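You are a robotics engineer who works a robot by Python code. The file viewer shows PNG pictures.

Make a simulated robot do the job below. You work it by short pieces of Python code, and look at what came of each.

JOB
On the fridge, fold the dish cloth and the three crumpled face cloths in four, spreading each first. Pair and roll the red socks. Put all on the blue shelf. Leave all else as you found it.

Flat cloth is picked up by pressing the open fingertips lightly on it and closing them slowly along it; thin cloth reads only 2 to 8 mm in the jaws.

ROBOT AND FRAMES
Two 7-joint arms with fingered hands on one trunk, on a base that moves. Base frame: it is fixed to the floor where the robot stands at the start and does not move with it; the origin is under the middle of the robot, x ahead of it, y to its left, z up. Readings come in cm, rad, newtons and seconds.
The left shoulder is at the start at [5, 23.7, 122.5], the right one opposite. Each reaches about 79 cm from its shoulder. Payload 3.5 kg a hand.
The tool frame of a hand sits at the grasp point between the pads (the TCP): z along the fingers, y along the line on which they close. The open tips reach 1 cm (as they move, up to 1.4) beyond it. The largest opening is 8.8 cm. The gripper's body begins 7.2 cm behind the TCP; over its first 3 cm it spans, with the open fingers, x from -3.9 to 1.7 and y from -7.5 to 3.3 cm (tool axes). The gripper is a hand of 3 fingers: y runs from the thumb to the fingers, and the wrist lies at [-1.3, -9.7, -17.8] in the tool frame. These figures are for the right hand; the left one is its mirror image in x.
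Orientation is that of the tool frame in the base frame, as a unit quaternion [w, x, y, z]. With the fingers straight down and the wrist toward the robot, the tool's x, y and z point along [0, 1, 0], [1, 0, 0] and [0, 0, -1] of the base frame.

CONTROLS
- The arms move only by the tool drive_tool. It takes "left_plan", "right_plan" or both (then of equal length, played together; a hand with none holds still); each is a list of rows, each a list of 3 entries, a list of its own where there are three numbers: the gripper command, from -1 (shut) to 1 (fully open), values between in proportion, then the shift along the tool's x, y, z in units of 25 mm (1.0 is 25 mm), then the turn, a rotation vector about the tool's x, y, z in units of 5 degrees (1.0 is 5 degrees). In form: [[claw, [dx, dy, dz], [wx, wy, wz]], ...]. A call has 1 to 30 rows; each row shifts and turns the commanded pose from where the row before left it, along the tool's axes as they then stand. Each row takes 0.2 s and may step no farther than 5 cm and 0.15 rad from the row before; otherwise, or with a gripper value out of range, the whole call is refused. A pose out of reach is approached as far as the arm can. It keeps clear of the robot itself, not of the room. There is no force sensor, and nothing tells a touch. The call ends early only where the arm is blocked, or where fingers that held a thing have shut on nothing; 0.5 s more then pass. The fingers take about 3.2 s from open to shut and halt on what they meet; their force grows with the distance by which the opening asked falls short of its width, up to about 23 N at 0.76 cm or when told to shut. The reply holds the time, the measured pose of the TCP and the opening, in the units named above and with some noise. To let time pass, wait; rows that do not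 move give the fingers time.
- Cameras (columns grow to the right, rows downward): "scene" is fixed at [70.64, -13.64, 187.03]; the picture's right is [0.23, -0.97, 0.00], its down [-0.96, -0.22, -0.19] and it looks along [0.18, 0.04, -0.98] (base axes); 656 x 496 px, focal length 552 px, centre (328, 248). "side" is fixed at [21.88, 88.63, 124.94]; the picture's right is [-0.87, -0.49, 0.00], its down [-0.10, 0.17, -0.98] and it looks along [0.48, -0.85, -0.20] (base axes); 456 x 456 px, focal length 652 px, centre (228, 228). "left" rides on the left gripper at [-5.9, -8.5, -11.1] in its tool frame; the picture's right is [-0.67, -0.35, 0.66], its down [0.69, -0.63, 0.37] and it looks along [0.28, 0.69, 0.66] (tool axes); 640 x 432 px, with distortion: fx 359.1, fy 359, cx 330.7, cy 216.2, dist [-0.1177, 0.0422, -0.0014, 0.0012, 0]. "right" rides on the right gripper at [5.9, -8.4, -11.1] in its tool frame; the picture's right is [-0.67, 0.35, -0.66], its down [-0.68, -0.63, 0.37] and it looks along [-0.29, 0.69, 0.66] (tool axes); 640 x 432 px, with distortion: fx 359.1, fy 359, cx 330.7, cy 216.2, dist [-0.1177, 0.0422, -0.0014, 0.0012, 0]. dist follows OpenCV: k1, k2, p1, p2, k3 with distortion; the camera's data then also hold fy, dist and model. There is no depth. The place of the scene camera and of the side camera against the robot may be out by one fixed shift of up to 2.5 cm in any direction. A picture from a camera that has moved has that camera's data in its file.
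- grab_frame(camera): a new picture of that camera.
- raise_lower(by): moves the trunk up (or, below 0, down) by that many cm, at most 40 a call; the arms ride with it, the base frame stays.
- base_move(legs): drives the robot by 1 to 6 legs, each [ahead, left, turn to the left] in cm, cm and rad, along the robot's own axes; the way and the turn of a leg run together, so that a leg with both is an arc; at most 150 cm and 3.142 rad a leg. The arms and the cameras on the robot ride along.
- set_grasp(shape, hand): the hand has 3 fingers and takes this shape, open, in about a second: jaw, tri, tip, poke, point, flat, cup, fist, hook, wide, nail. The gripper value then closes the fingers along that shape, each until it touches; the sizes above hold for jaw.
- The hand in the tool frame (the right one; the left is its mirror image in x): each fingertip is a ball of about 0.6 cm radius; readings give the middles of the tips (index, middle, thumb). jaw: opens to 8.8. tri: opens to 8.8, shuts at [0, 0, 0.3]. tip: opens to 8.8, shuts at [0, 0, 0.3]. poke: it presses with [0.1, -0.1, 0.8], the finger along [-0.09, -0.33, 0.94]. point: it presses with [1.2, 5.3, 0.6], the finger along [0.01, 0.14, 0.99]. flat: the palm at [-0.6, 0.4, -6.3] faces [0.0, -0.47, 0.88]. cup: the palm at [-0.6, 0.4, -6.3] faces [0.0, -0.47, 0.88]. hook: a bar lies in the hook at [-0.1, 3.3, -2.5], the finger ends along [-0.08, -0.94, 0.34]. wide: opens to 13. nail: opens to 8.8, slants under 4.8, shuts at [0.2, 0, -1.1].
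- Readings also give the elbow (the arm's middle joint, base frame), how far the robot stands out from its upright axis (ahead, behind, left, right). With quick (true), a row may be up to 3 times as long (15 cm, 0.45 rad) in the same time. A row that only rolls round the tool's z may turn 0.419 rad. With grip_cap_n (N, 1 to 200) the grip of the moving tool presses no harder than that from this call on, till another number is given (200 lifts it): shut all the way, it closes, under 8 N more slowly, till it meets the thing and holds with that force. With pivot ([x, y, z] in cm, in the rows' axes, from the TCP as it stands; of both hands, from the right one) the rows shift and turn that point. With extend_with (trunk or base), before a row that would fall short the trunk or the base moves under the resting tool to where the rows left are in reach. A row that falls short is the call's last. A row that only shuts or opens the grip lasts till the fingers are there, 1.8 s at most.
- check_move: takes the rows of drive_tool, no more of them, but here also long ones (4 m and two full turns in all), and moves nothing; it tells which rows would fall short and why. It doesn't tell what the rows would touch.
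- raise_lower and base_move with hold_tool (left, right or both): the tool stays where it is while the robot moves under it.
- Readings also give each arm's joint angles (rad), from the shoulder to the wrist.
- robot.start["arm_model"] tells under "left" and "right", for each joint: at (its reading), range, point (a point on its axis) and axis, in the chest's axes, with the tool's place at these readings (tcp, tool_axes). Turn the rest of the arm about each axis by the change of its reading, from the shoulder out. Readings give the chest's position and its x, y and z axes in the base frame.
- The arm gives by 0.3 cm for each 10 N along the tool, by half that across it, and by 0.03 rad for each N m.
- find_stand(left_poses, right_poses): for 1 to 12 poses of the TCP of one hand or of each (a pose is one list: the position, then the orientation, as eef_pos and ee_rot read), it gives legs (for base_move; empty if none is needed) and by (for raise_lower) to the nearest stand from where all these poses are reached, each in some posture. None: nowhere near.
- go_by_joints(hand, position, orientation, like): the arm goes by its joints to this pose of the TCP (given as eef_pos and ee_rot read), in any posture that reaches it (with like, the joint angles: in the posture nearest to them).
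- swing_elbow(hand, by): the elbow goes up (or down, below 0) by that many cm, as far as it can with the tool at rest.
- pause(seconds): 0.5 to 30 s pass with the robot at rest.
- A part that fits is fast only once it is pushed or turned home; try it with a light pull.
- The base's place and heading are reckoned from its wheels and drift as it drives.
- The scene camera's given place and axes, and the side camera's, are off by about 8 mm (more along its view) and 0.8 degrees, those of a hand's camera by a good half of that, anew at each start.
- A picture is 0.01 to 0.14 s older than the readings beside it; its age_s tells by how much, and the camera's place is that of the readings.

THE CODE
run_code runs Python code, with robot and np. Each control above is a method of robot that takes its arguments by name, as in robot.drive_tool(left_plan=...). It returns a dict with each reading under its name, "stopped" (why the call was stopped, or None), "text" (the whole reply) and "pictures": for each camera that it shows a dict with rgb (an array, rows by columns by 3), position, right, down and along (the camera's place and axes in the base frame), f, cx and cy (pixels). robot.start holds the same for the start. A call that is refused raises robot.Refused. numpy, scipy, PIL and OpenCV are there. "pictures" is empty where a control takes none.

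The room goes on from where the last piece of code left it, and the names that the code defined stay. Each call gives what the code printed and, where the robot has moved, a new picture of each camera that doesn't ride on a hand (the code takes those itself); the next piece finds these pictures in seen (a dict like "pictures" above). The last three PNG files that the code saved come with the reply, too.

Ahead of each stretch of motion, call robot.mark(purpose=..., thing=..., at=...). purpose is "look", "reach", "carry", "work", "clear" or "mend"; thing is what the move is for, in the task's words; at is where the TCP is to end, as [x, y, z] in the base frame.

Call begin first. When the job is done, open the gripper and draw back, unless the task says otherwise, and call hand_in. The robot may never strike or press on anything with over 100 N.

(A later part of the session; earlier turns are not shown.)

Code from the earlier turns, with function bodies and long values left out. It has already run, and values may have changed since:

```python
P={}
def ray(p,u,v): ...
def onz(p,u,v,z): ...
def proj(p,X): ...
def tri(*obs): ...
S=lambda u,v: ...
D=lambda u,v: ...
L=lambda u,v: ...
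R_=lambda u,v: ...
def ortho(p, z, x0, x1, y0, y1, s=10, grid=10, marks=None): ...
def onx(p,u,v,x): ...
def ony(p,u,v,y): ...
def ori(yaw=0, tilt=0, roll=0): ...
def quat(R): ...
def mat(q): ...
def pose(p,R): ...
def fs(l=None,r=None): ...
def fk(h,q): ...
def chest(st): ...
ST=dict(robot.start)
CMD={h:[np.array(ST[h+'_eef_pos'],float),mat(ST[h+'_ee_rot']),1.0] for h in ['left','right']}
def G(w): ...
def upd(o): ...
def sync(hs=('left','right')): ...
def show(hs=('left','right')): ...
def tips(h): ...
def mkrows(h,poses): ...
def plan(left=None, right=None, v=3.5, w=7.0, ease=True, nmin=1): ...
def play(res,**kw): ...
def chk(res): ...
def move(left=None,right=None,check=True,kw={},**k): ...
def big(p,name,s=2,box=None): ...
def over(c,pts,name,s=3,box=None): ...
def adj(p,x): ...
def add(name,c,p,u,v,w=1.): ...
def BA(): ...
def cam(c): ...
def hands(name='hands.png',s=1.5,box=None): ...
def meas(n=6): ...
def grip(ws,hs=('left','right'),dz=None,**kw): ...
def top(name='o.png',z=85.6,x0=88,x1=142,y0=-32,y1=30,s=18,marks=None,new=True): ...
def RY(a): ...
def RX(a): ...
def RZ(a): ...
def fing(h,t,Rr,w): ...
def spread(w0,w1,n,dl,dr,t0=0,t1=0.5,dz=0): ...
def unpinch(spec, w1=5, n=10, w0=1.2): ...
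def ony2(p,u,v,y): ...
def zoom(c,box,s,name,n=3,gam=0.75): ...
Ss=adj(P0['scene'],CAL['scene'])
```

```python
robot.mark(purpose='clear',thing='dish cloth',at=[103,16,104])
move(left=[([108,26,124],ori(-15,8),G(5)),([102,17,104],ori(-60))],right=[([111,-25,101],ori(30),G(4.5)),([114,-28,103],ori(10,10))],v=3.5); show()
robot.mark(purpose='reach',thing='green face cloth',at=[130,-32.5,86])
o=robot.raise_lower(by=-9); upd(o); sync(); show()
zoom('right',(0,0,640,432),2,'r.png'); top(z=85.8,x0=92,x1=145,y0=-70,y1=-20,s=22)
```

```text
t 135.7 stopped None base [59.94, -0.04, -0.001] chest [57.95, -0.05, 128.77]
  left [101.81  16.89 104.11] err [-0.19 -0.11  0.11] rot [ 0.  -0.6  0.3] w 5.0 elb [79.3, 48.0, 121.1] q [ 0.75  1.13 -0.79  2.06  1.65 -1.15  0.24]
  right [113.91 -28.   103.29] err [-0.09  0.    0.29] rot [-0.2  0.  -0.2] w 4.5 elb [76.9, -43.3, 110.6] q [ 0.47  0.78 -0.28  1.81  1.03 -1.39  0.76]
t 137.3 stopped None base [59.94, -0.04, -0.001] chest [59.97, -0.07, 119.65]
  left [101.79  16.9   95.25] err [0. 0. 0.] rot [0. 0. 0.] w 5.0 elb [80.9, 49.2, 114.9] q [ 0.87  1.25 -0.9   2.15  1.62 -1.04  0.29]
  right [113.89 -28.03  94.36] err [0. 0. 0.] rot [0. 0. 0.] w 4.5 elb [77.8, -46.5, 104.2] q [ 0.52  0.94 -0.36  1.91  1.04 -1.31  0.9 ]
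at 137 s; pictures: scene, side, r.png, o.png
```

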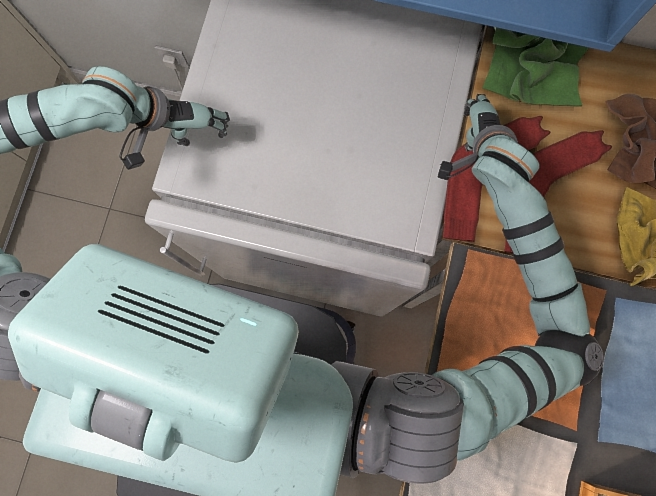

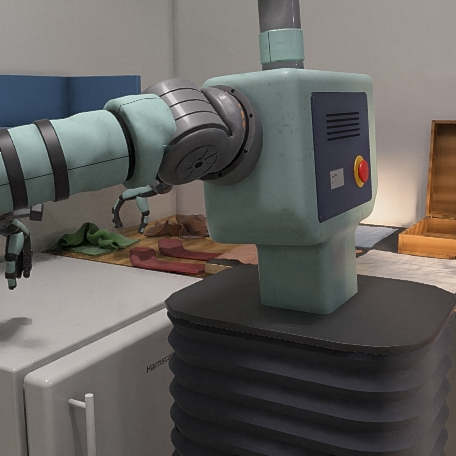

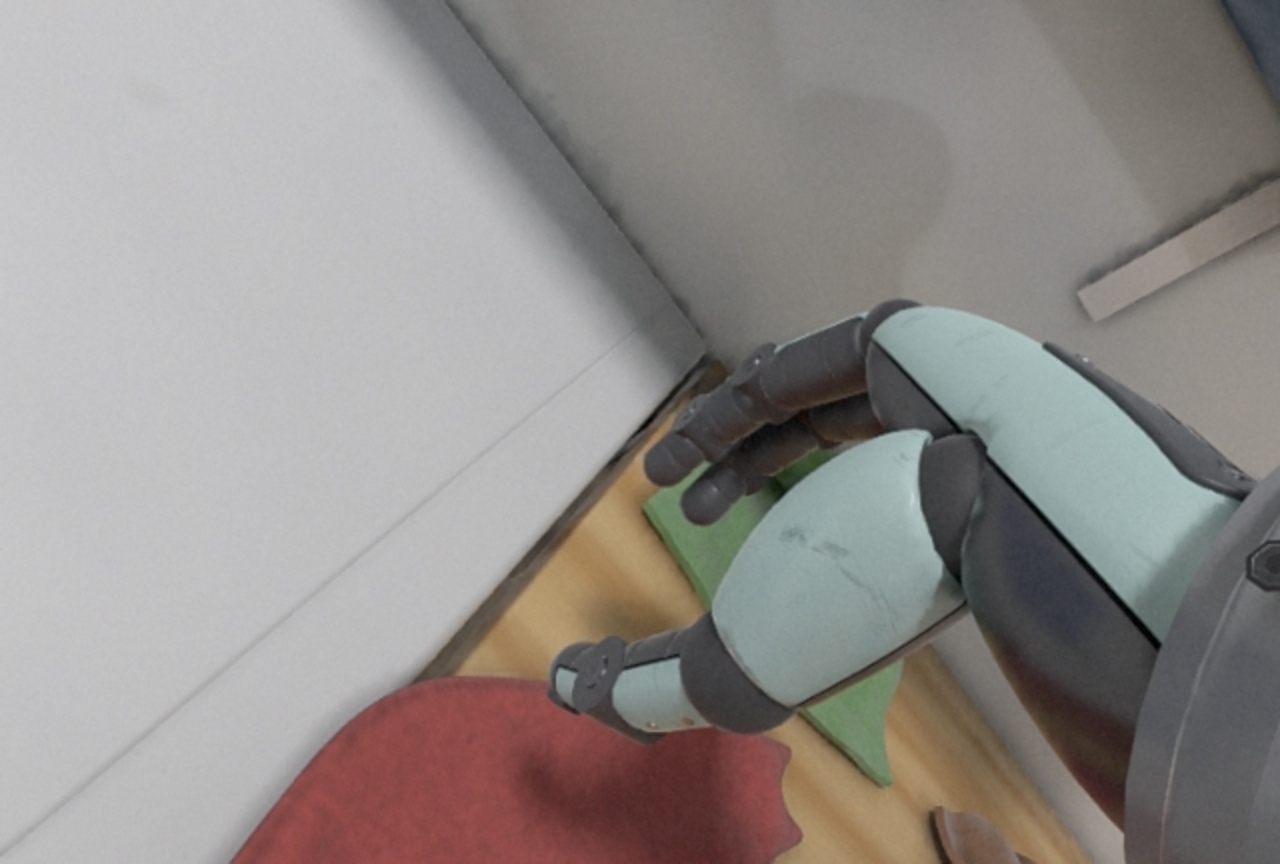

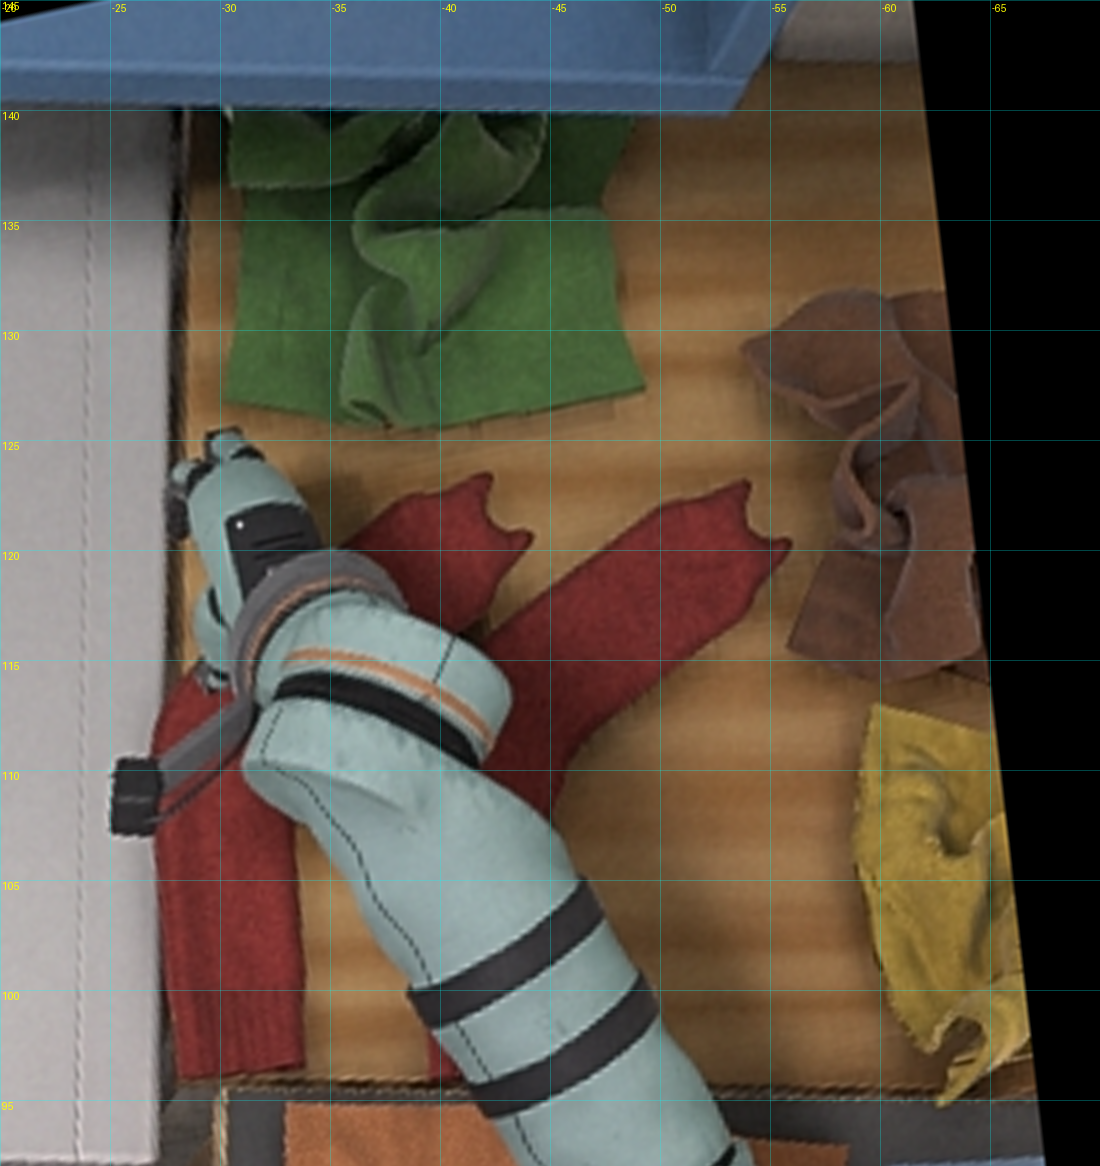

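```python
print(tri((P['right'],642/2,510/2),(Ss,967/2,176/2)), tri((P['right'],890/2,784/2),(Ss,1164/2,211/2)))
RR=ori(-3,1.6)
r=plan(right=[([122,-30.5,90.5],ori(0,5)),([129.2,-31.9,88.3],RR),([130.2,-32,87],)],v=2)
if chk(r): play(r)
show(['right']); print(tips('right'))
cam('right'); ortho(P['right'],85.7,122,140,-42,-24,45,grid=2,marks=list(tips('right'))).save('o.png')
```

```text
(array([127.15, -30.54,  85.13]), array([0.04, 0.04])) (array([127.32, -49.32,  85.96]), array([0.09, 0.09]))
t 139.9 stopped None base [59.94, -0.04, -0.001] chest [60.06, -0.02, 119.66]
  right [130.29 -31.98  86.87] err [ 0.09  0.02 -0.13] rot [0.1 0.2 0.2] w 4.52 elb [91.2, -33.7, 108.0] q [ 1.05  0.56 -0.5   0.68  0.99 -1.    0.47]
[[133.25 -31.63  86.62]
 [133.17 -33.    86.64]
 [127.43 -31.84  86.44]]
at 140 s; pictures: scene, side, o.png
```

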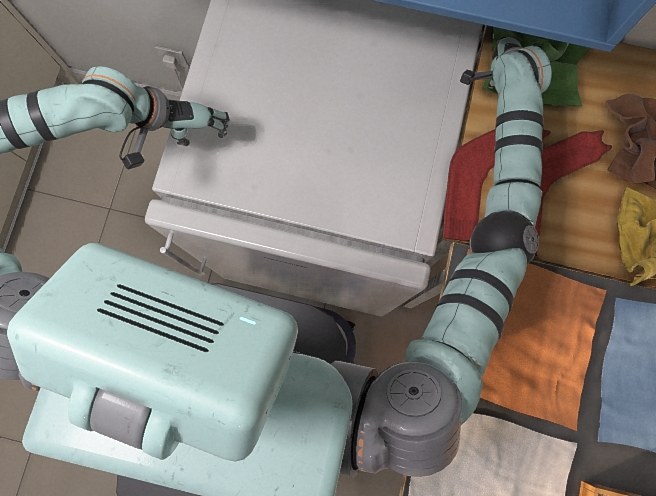

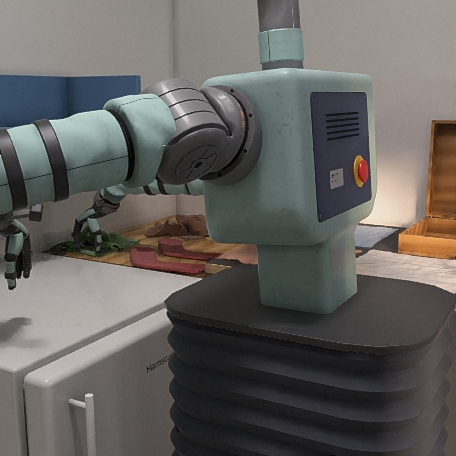

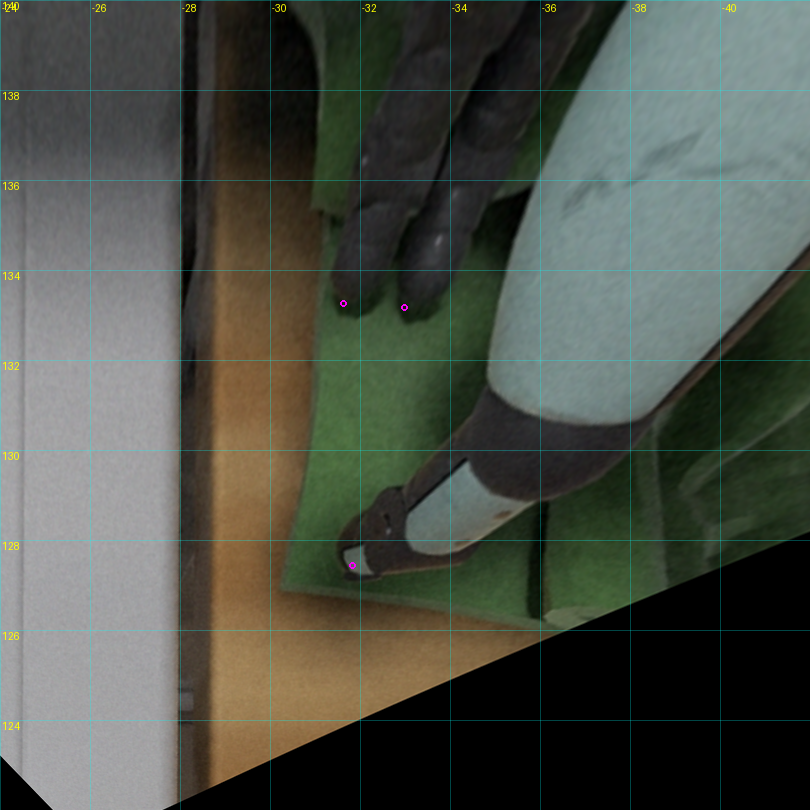

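```python
def press(hs,z0,want=0.17,Rs=None):
    # go down to z0, then on in small steps until each hand reads `want` above its free-air error
    e0={h:ST[h+'_eef_pos'][2]-CMD[h][0][2] for h in hs}
    z={h:(z0[h] if isinstance(z0,dict) else z0)-e0[h] for h in hs}
    for it in range(6):
        move(**{h:[([CMD[h][0][0],CMD[h][0][1],z[h]],(Rs or {}).get(h))] for h in hs},v=0.7,ease=it==0,check=False)
        e={h:ST[h+'_eef_pos'][2]-CMD[h][0][2]-e0[h] for h in hs}
        print('  press',{h:(ST[h+'_eef_pos'][2],round(e[h],2)) for h in hs})
        if all(e[h]>want-0.07 for h in hs): break
        for h in hs:
            if e[h]<=want-0.07: z[h]-=0.2
    for h in hs: print('  tips',h,tips(h).round(2).tolist())
    return {h:max(0,e[h]-want-0.05) for h in hs}
def pinch(hs,z0,w,Rs=None,**kw):
    dz=press(hs,z0,Rs=Rs)
    grip(list(np.arange(w-0.4,1.25,-0.4))+[0,0],hs=hs,dz=dz,**kw); show(hs)
    for h in hs: print('  ',ST[h+'_fingertips'])
pinch(['right'],85.95,4.5,Rs={'right':ori(-3,0.8)})
zoom('right',(120,60,520,432),3,'r.png')
```

```text
press {'right': (86.19, np.float64(0.24))}
  tips right [[133.29, -31.57, 85.92], [133.21, -32.94, 85.94], [127.39, -31.72, 85.91]]
t 144.3 stopped None base [59.94, -0.04, -0.001] chest [59.98, 0.0, 119.66]
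  right [130.34 -31.95  86.11] err [0.14 0.05 0.01] rot [-0.2 -0.3  0.1] w 0.92 elb [91.5, -33.0, 108.1] q [ 1.07  0.54 -0.5   0.62  0.99 -0.97  0.44]
   [[0.82, 0.94, 0.32], [-1.02, 0.99, 0.21], [0.32, -0.38, 0.01]]
at 144 s; pictures: scene, side, r.png
```

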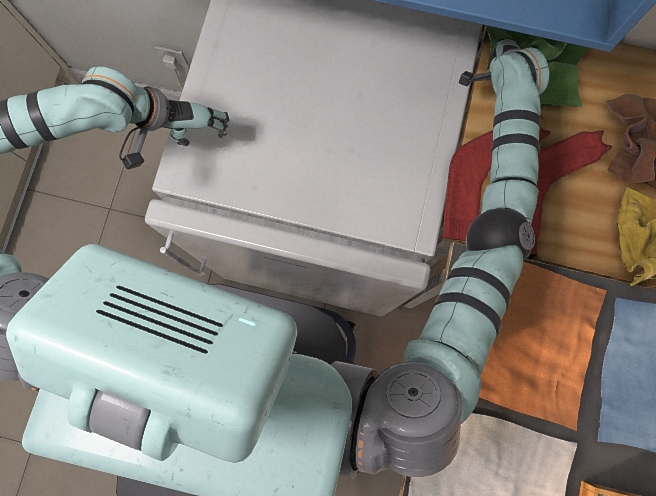

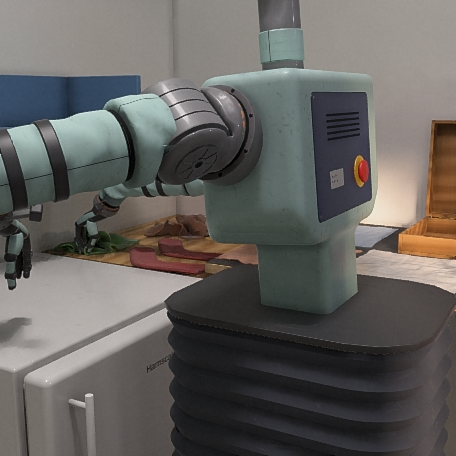

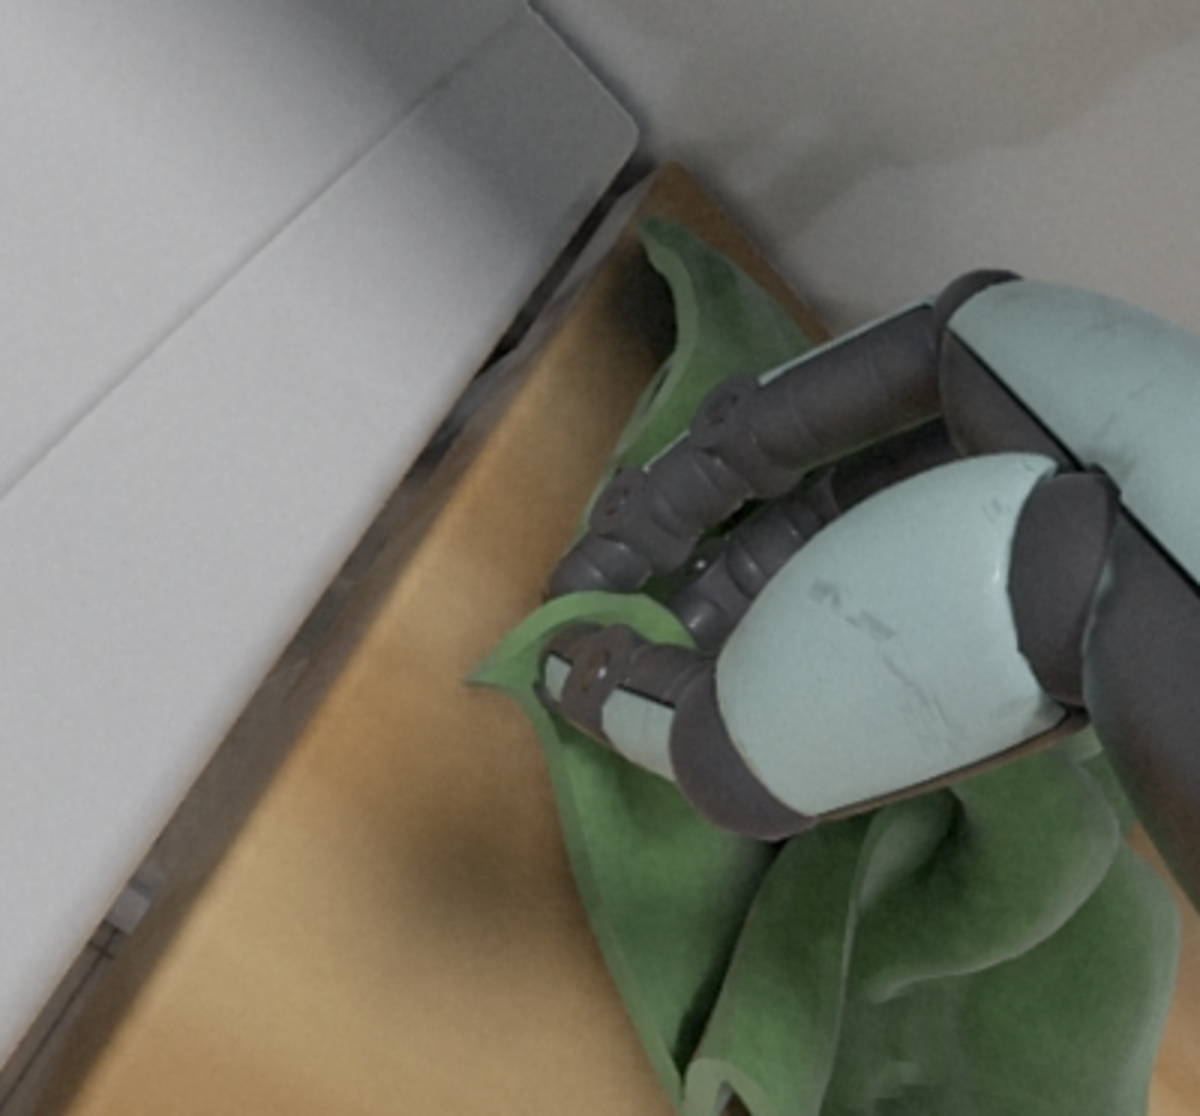

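```python
robot.mark(purpose='carry',thing='green face cloth',at=[104,4,92])
move(right=[([129.3,-29,89.5],),([125.5,-12,90.5],ori(10)),([117,0,92],ori(35)),([104,3,94],ori(60))],v=2.8,left=[(None,),(None,),([102,21,96],),([102,25,97],)]); show()
top(z=85.8,x0=88,x1=140,y0=-35,y1=25,s=18); zoom('right',(0,0,640,432),1.8,'r.png'); zoom('left',(0,0,640,432),1.8,'l.png')
```

```text
t 149.1 stopped None base [59.94, -0.04, -0.001] chest [59.96, 0.07, 119.68]
  left [102.08  25.06  96.87] err [ 0.08  0.06 -0.13] rot [0. 0. 0.] w 5.0 elb [76.0, 52.0, 118.8] q [ 0.76  1.47 -0.79  2.08  1.93 -0.96 -0.09]
  right [103.92   3.08  93.92] err [-0.08  0.08 -0.08] rot [-0.1  0.1  0.2] w 0.58 elb [88.5, -30.4, 101.8] q [ 0.9   0.41 -0.76  1.85  1.32 -1.61  0.64]
at 149 s; pictures: scene, side, o.png, r.png, l.png
```

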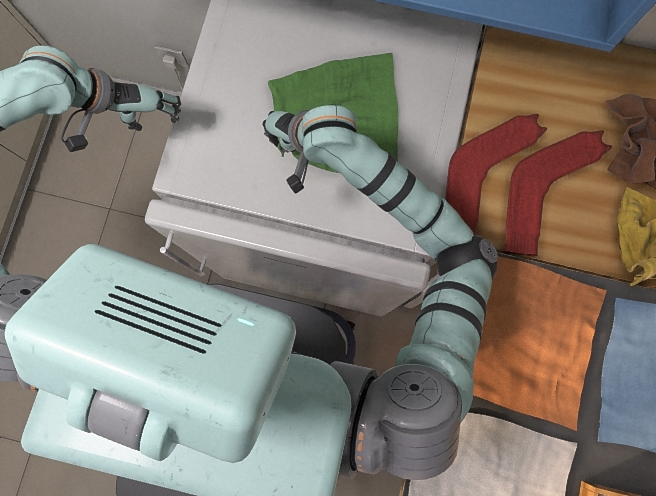

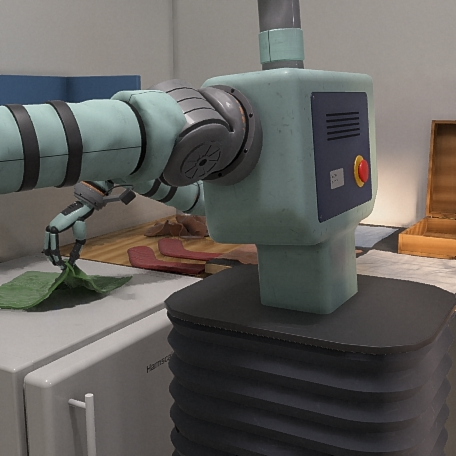

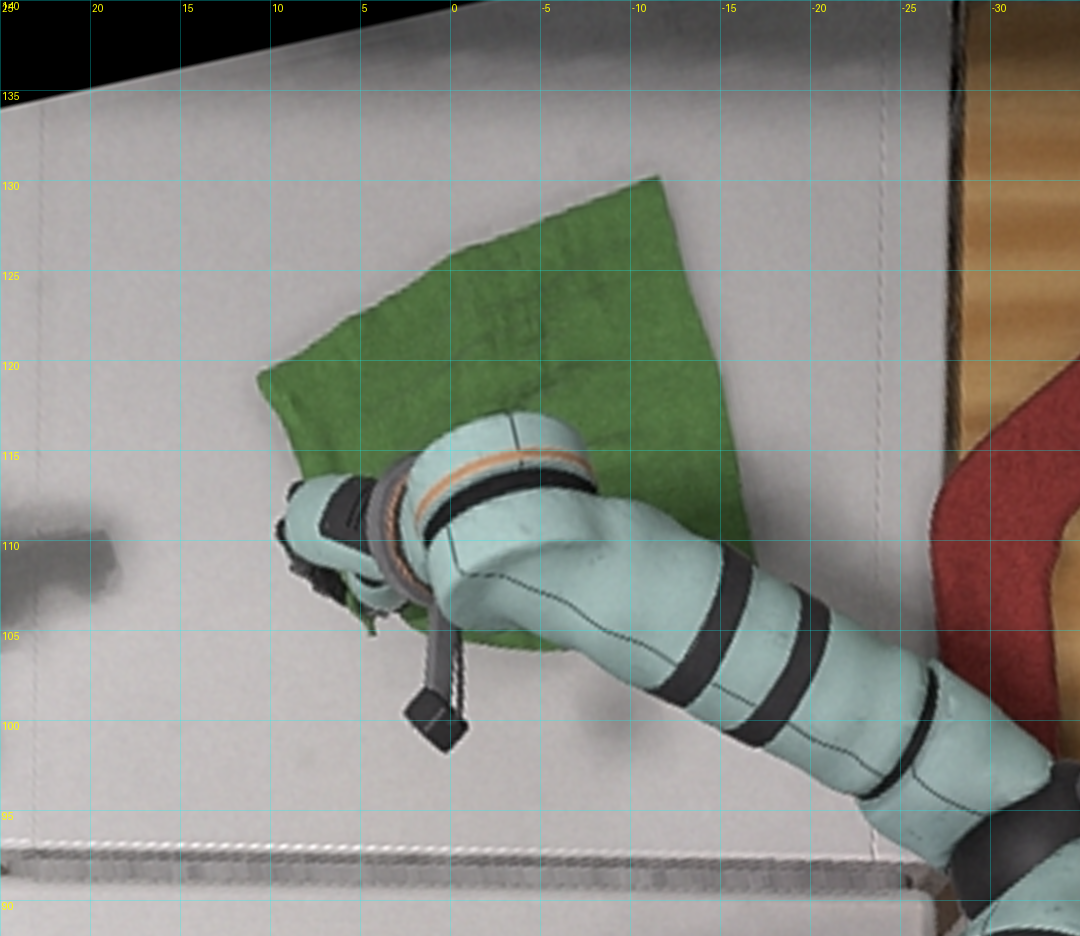

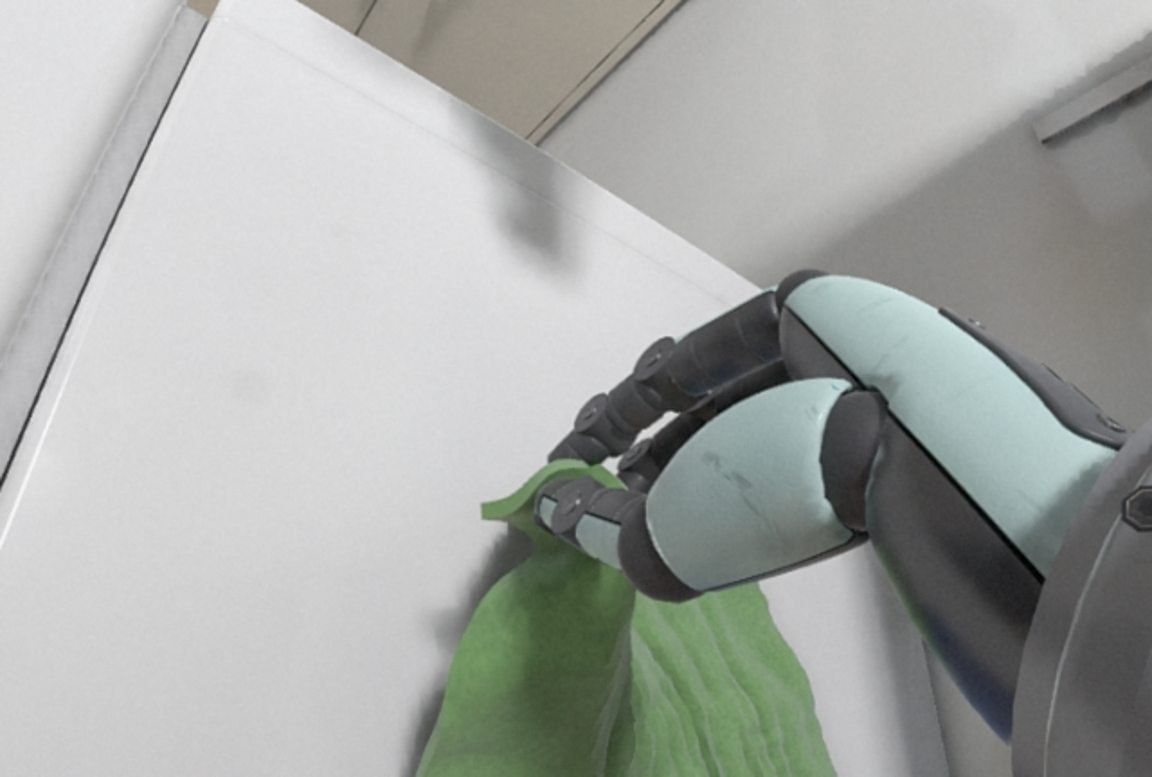

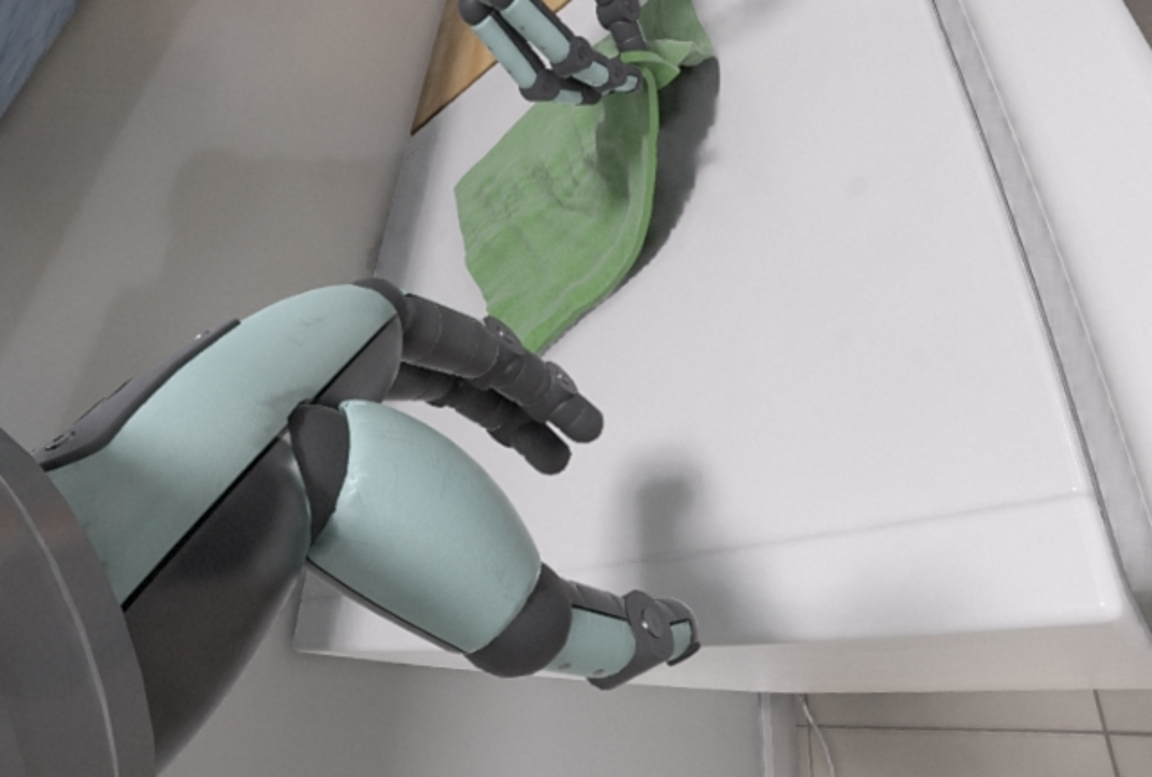

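```python
robot.mark(purpose='work',thing='green face cloth',at=[99,9,86.2])
move(right=[([100.5,4.5,90],ori(40)),([99,9.5,86.6],ori(15,1.2))],v=1.8); show(['right'])
unpinch({'right':(86.0,[-1.5,-0.4,0])},w1=4.5,n=8); show(['right'])
robot.mark(purpose='reach',thing='green face cloth',at=[118,-10,86.2])
move(right=[([98,8,90],ori(20)),([106,-18,95],ori(70),G(4.5))],v=3.5); show(['right'])
top(z=85.6,x0=88,x1=135,y0=-25,y1=22,s=22); hands(s=1.2)
```

```text
t 151.9 stopped None base [59.94, -0.04, -0.001] chest [59.91, 0.13, 119.68]
  right [98.96  9.56 86.5 ] err [-0.04  0.06 -0.1 ] rot [0.1 0.1 0.3] w 0.58 elb [81.6, -20.5, 94.8] q [ 0.67  0.03 -0.97  1.78  0.62 -1.98  1.58]
t 154.8 stopped None base [59.94, -0.04, -0.001] chest [59.86, 0.13, 119.68]
  right [97.54  9.12 86.17] err [0.04 0.02 0.17] rot [ 0.1 -0.   0.3] w 4.3 elb [80.6, -20.9, 94.1] q [ 0.63  0.04 -0.99  1.83  0.6  -2.    1.59]
t 157.8 stopped None base [59.94, -0.04, -0.001] chest [59.93, -0.02, 119.71]
  right [106.04 -18.06  94.9 ] err [ 0.04 -0.06 -0.1 ] rot [0.  0.1 0.1] w 4.56 elb [81.6, -44.3, 104.9] q [ 0.67  0.88 -0.44  1.87  1.85 -1.57 -0.01]
at 158 s; pictures: scene, side, o.png, hands.png
```

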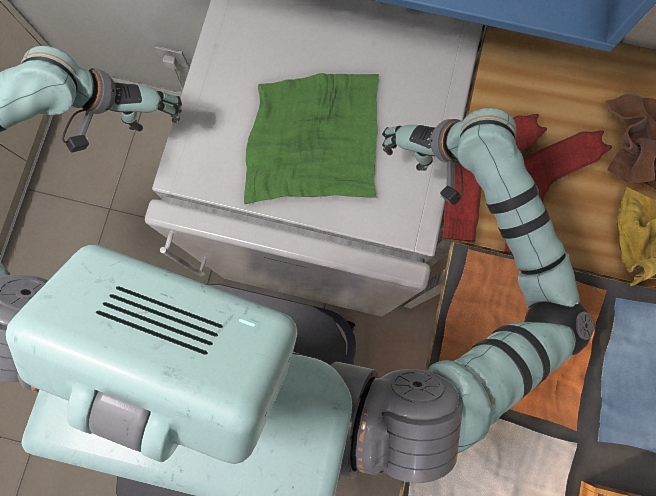

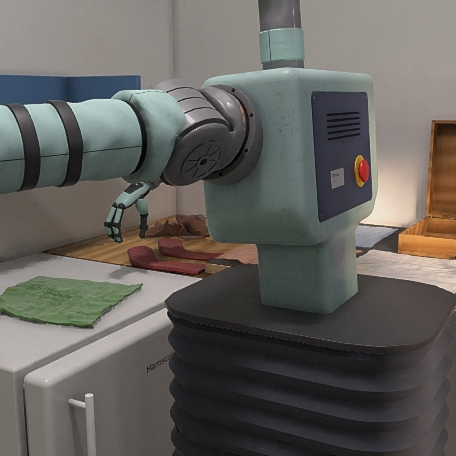

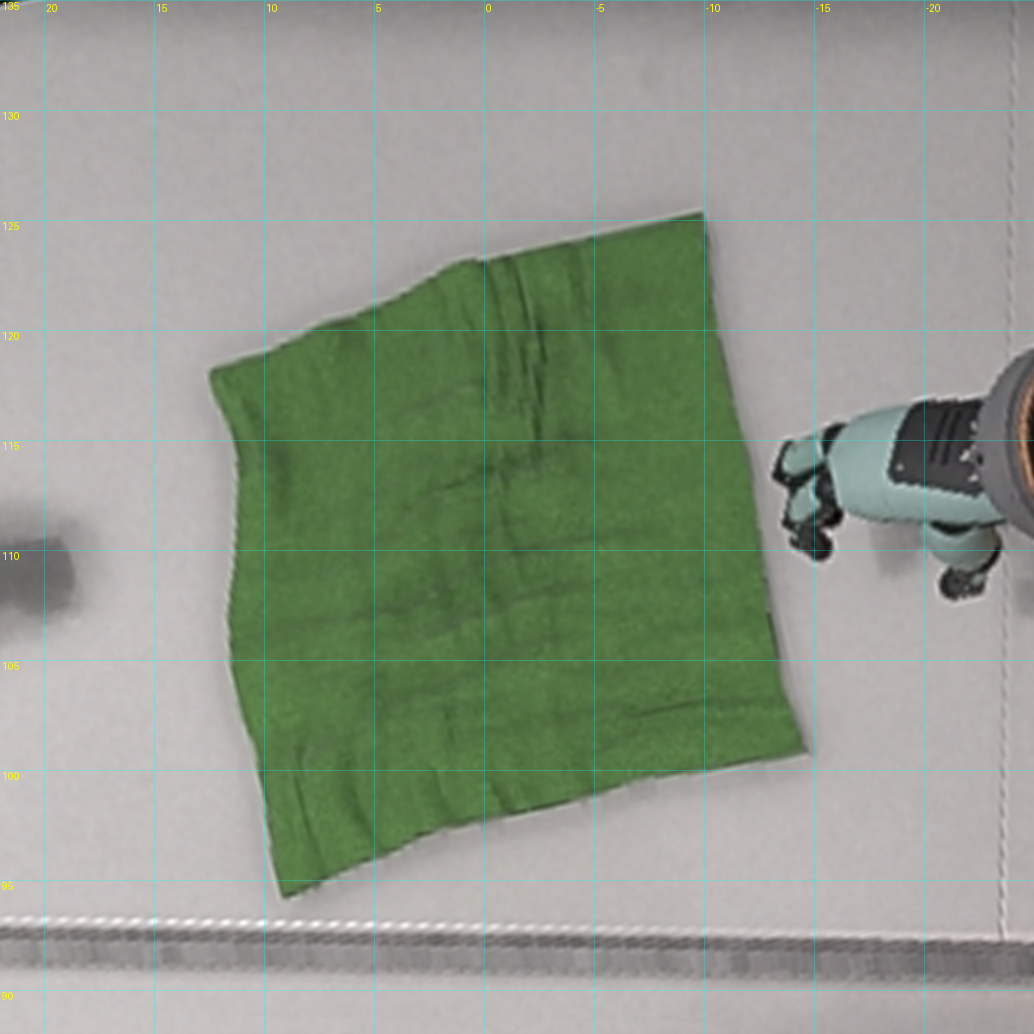

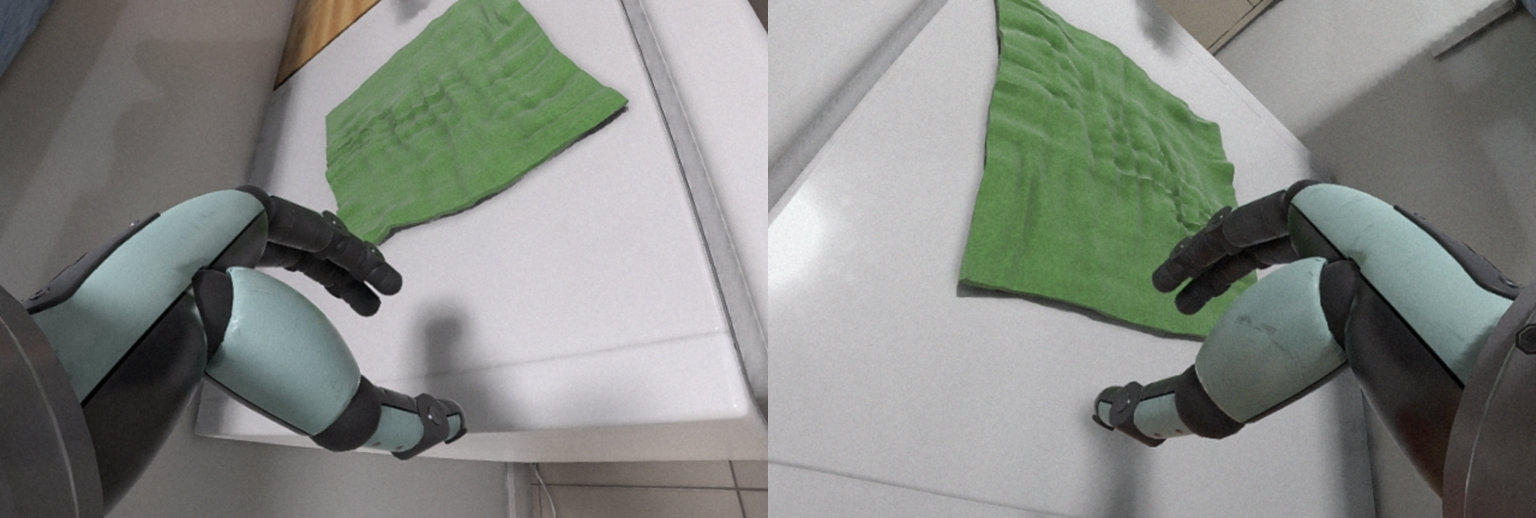

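```python
robot.mark(purpose='reach',thing='green face cloth',at=[111.8,-10,86.2])
o=robot.raise_lower(by=8,hold_tool='both'); upd(o); sync()
RL=ori(13,1.0); RR=ori(14,1.0)
move(left=[([105.5,11,91],ori(5),G(4.5)),([106.2,9.0,87.3],RL)],right=[([111,-11.5,91],ori(24),G(4.5)),([111.8,-10,87.3],RR)],v=3); show()
print(tips('left'),tips('right'))
pinch(['left','right'],{'left':86.1,'right':85.98},4.5)
top(z=85.6,x0=88,x1=135,y0=-25,y1=22,s=22); hands(s=1.2)
```

```text
t 163.4 stopped None base [59.94, -0.04, -0.001] chest [58.14, -0.05, 127.77]
  left [106.28   9.09  87.46] err [0.08 0.09 0.16] rot [-0.  -0.2 -0.3] w 4.42 elb [81.4, 32.9, 105.8] q [ 0.62  0.45 -0.98  1.7   0.64 -1.77  1.89]
  right [111.74 -10.04  87.4 ] err [-0.06 -0.04  0.1 ] rot [0.2 0.2 0.2] w 4.56 elb [79.0, -30.6, 103.3] q [ 0.51  0.32 -0.58  1.51  0.62 -1.32  0.85]
[[109.2    9.17  87.2 ]
 [108.79  10.55  87.24]
 [103.44   8.42  87.3 ]] [[114.25  -8.74  87.13]
 [114.72 -10.12  87.06]
 [108.82 -10.68  87.07]]
  press {'left': (86.32, np.float64(0.22)), 'right': (86.22, np.float64(0.24))}
  tips left [[109.14, 9.18, 86.06], [108.73, 10.56, 86.1], [103.38, 8.43, 86.16]]
  tips right [[114.25, -8.95, 85.95], [114.68, -10.13, 85.89], [108.8, -10.78, 85.92]]
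t 168.2 stopped None base [59.94, -0.04, -0.001] chest [58.03, -0.09, 127.77]
  left [106.25   9.04  86.24] err [0.05 0.04 0.3 ] rot [ 0.1 -0.3 -0.2] w 1.0 elb [81.2, 32.7, 105.6] q [ 0.62  0.45 -0.99  1.67  0.6  -1.72  1.89]
  right [111.7  -10.1   86.12] err [-0.1  -0.1   0.22] rot [0.2 0.  0.2] w 0.82 elb [78.8, -30.5, 103.2] q [ 0.51  0.32 -0.59  1.48  0.59 -1.27  0.83]
   [[-0.55, 0.95, 0.32], [0.92, 1.16, 0.19], [-0.18, -0.48, 0.01]]
   [[0.56, 0.88, 0.36], [-0.87, 0.92, 0.22], [0.09, -0.39, 0.03]]
at 169 s; pictures: scene, side, o.png, hands.png
```

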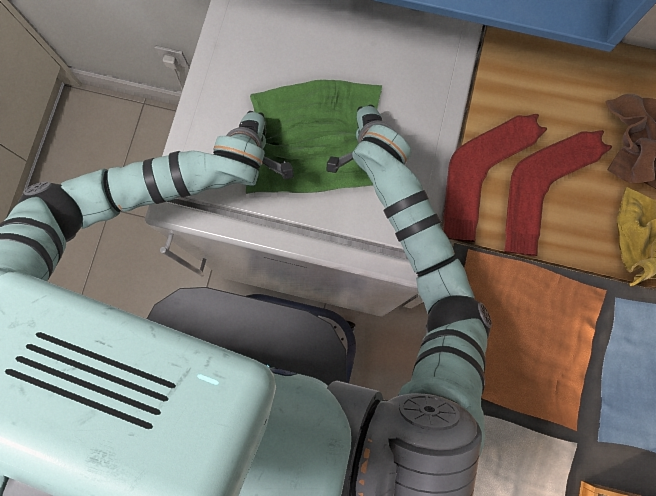

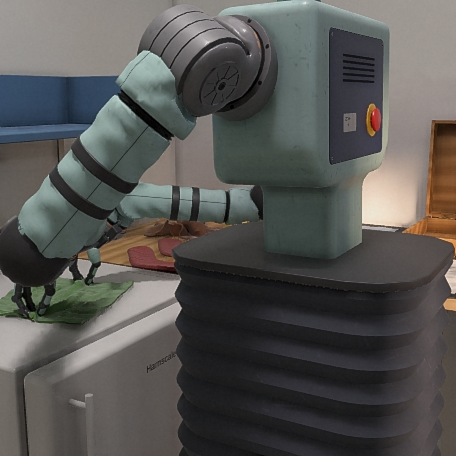

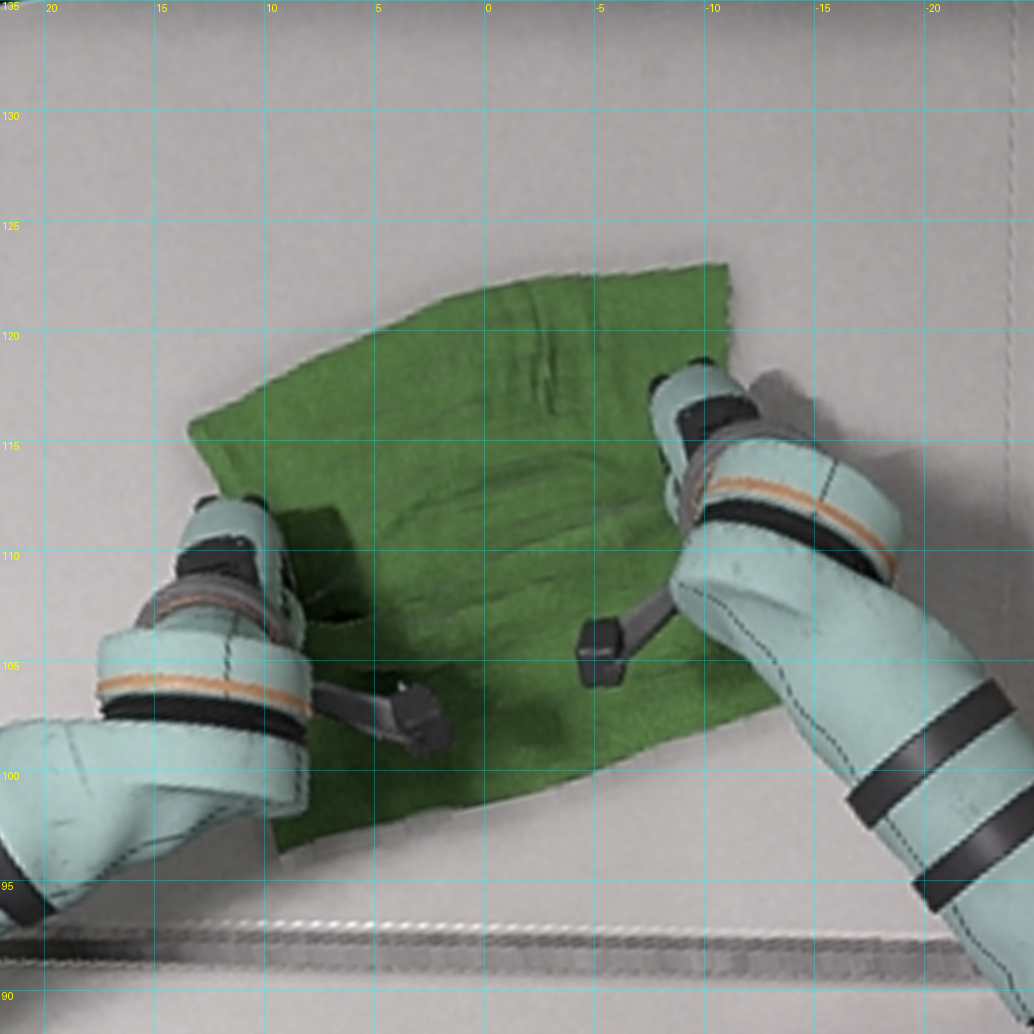

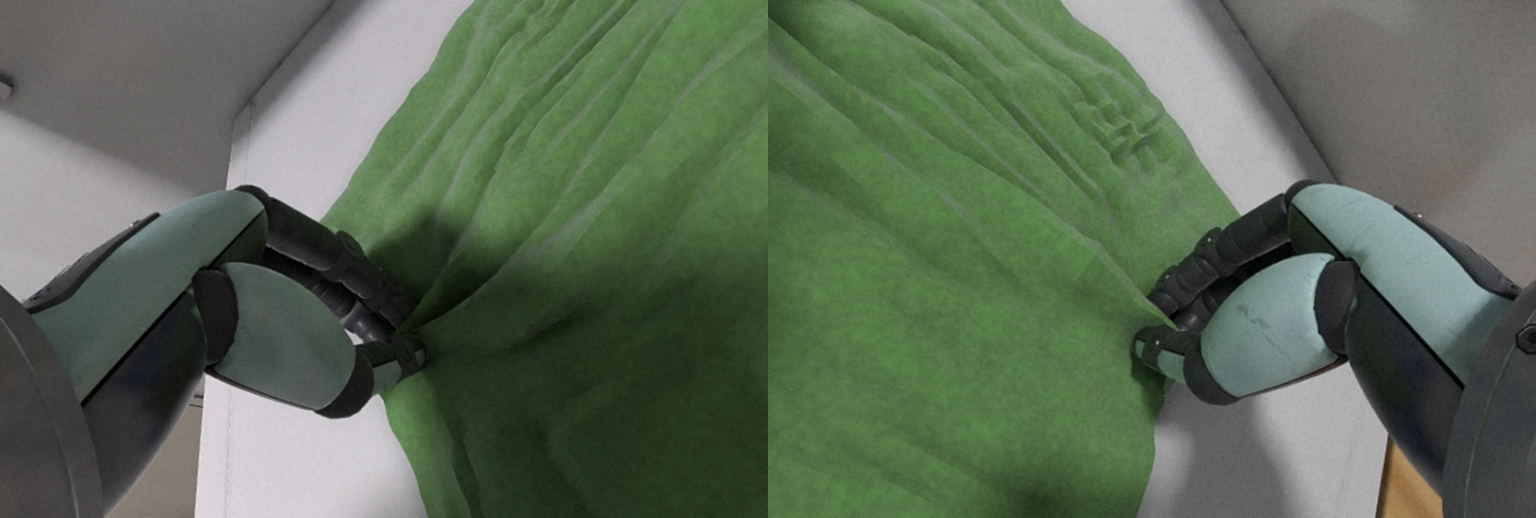

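```python
robot.mark(purpose='work',thing='green face cloth',at=[115,-10,100.5])
move(left=[([106.5,9.1,91],),([110,9.6,98.5],ori(5,6)),([115,10,100.5],ori(0,12))],right=[([111.9,-10.1,91],),([113,-10.1,98.5],ori(5,6)),([115,-10,100.5],ori(0,12))],v=1.8); show()
hands(s=1.2); zoom('side',(0,170,160,320),7,'side.png'); zoom('scene',(240,40,420,160),6,'s.png')
```

```text
t 171.7 stopped None base [59.94, -0.04, -0.001] chest [58.15, -0.03, 127.81]
  left [115.02  10.08 100.67] err [0.02 0.08 0.17] rot [-0.1 -0.4  0.1] w 0.6 elb [86.0, 35.2, 111.9] q [ 0.83  0.58 -0.85  1.76  0.72 -1.61  1.57]
  right [114.96 -10.02 100.61] err [-0.04 -0.02  0.11] rot [-0.1 -0.3  0.2] w 0.52 elb [81.3, -28.2, 104.5] q [ 0.6   0.25 -0.46  1.74  0.5  -1.68  1.16]
at 173 s; pictures: scene, side, hands.png, side.png, s.png
```

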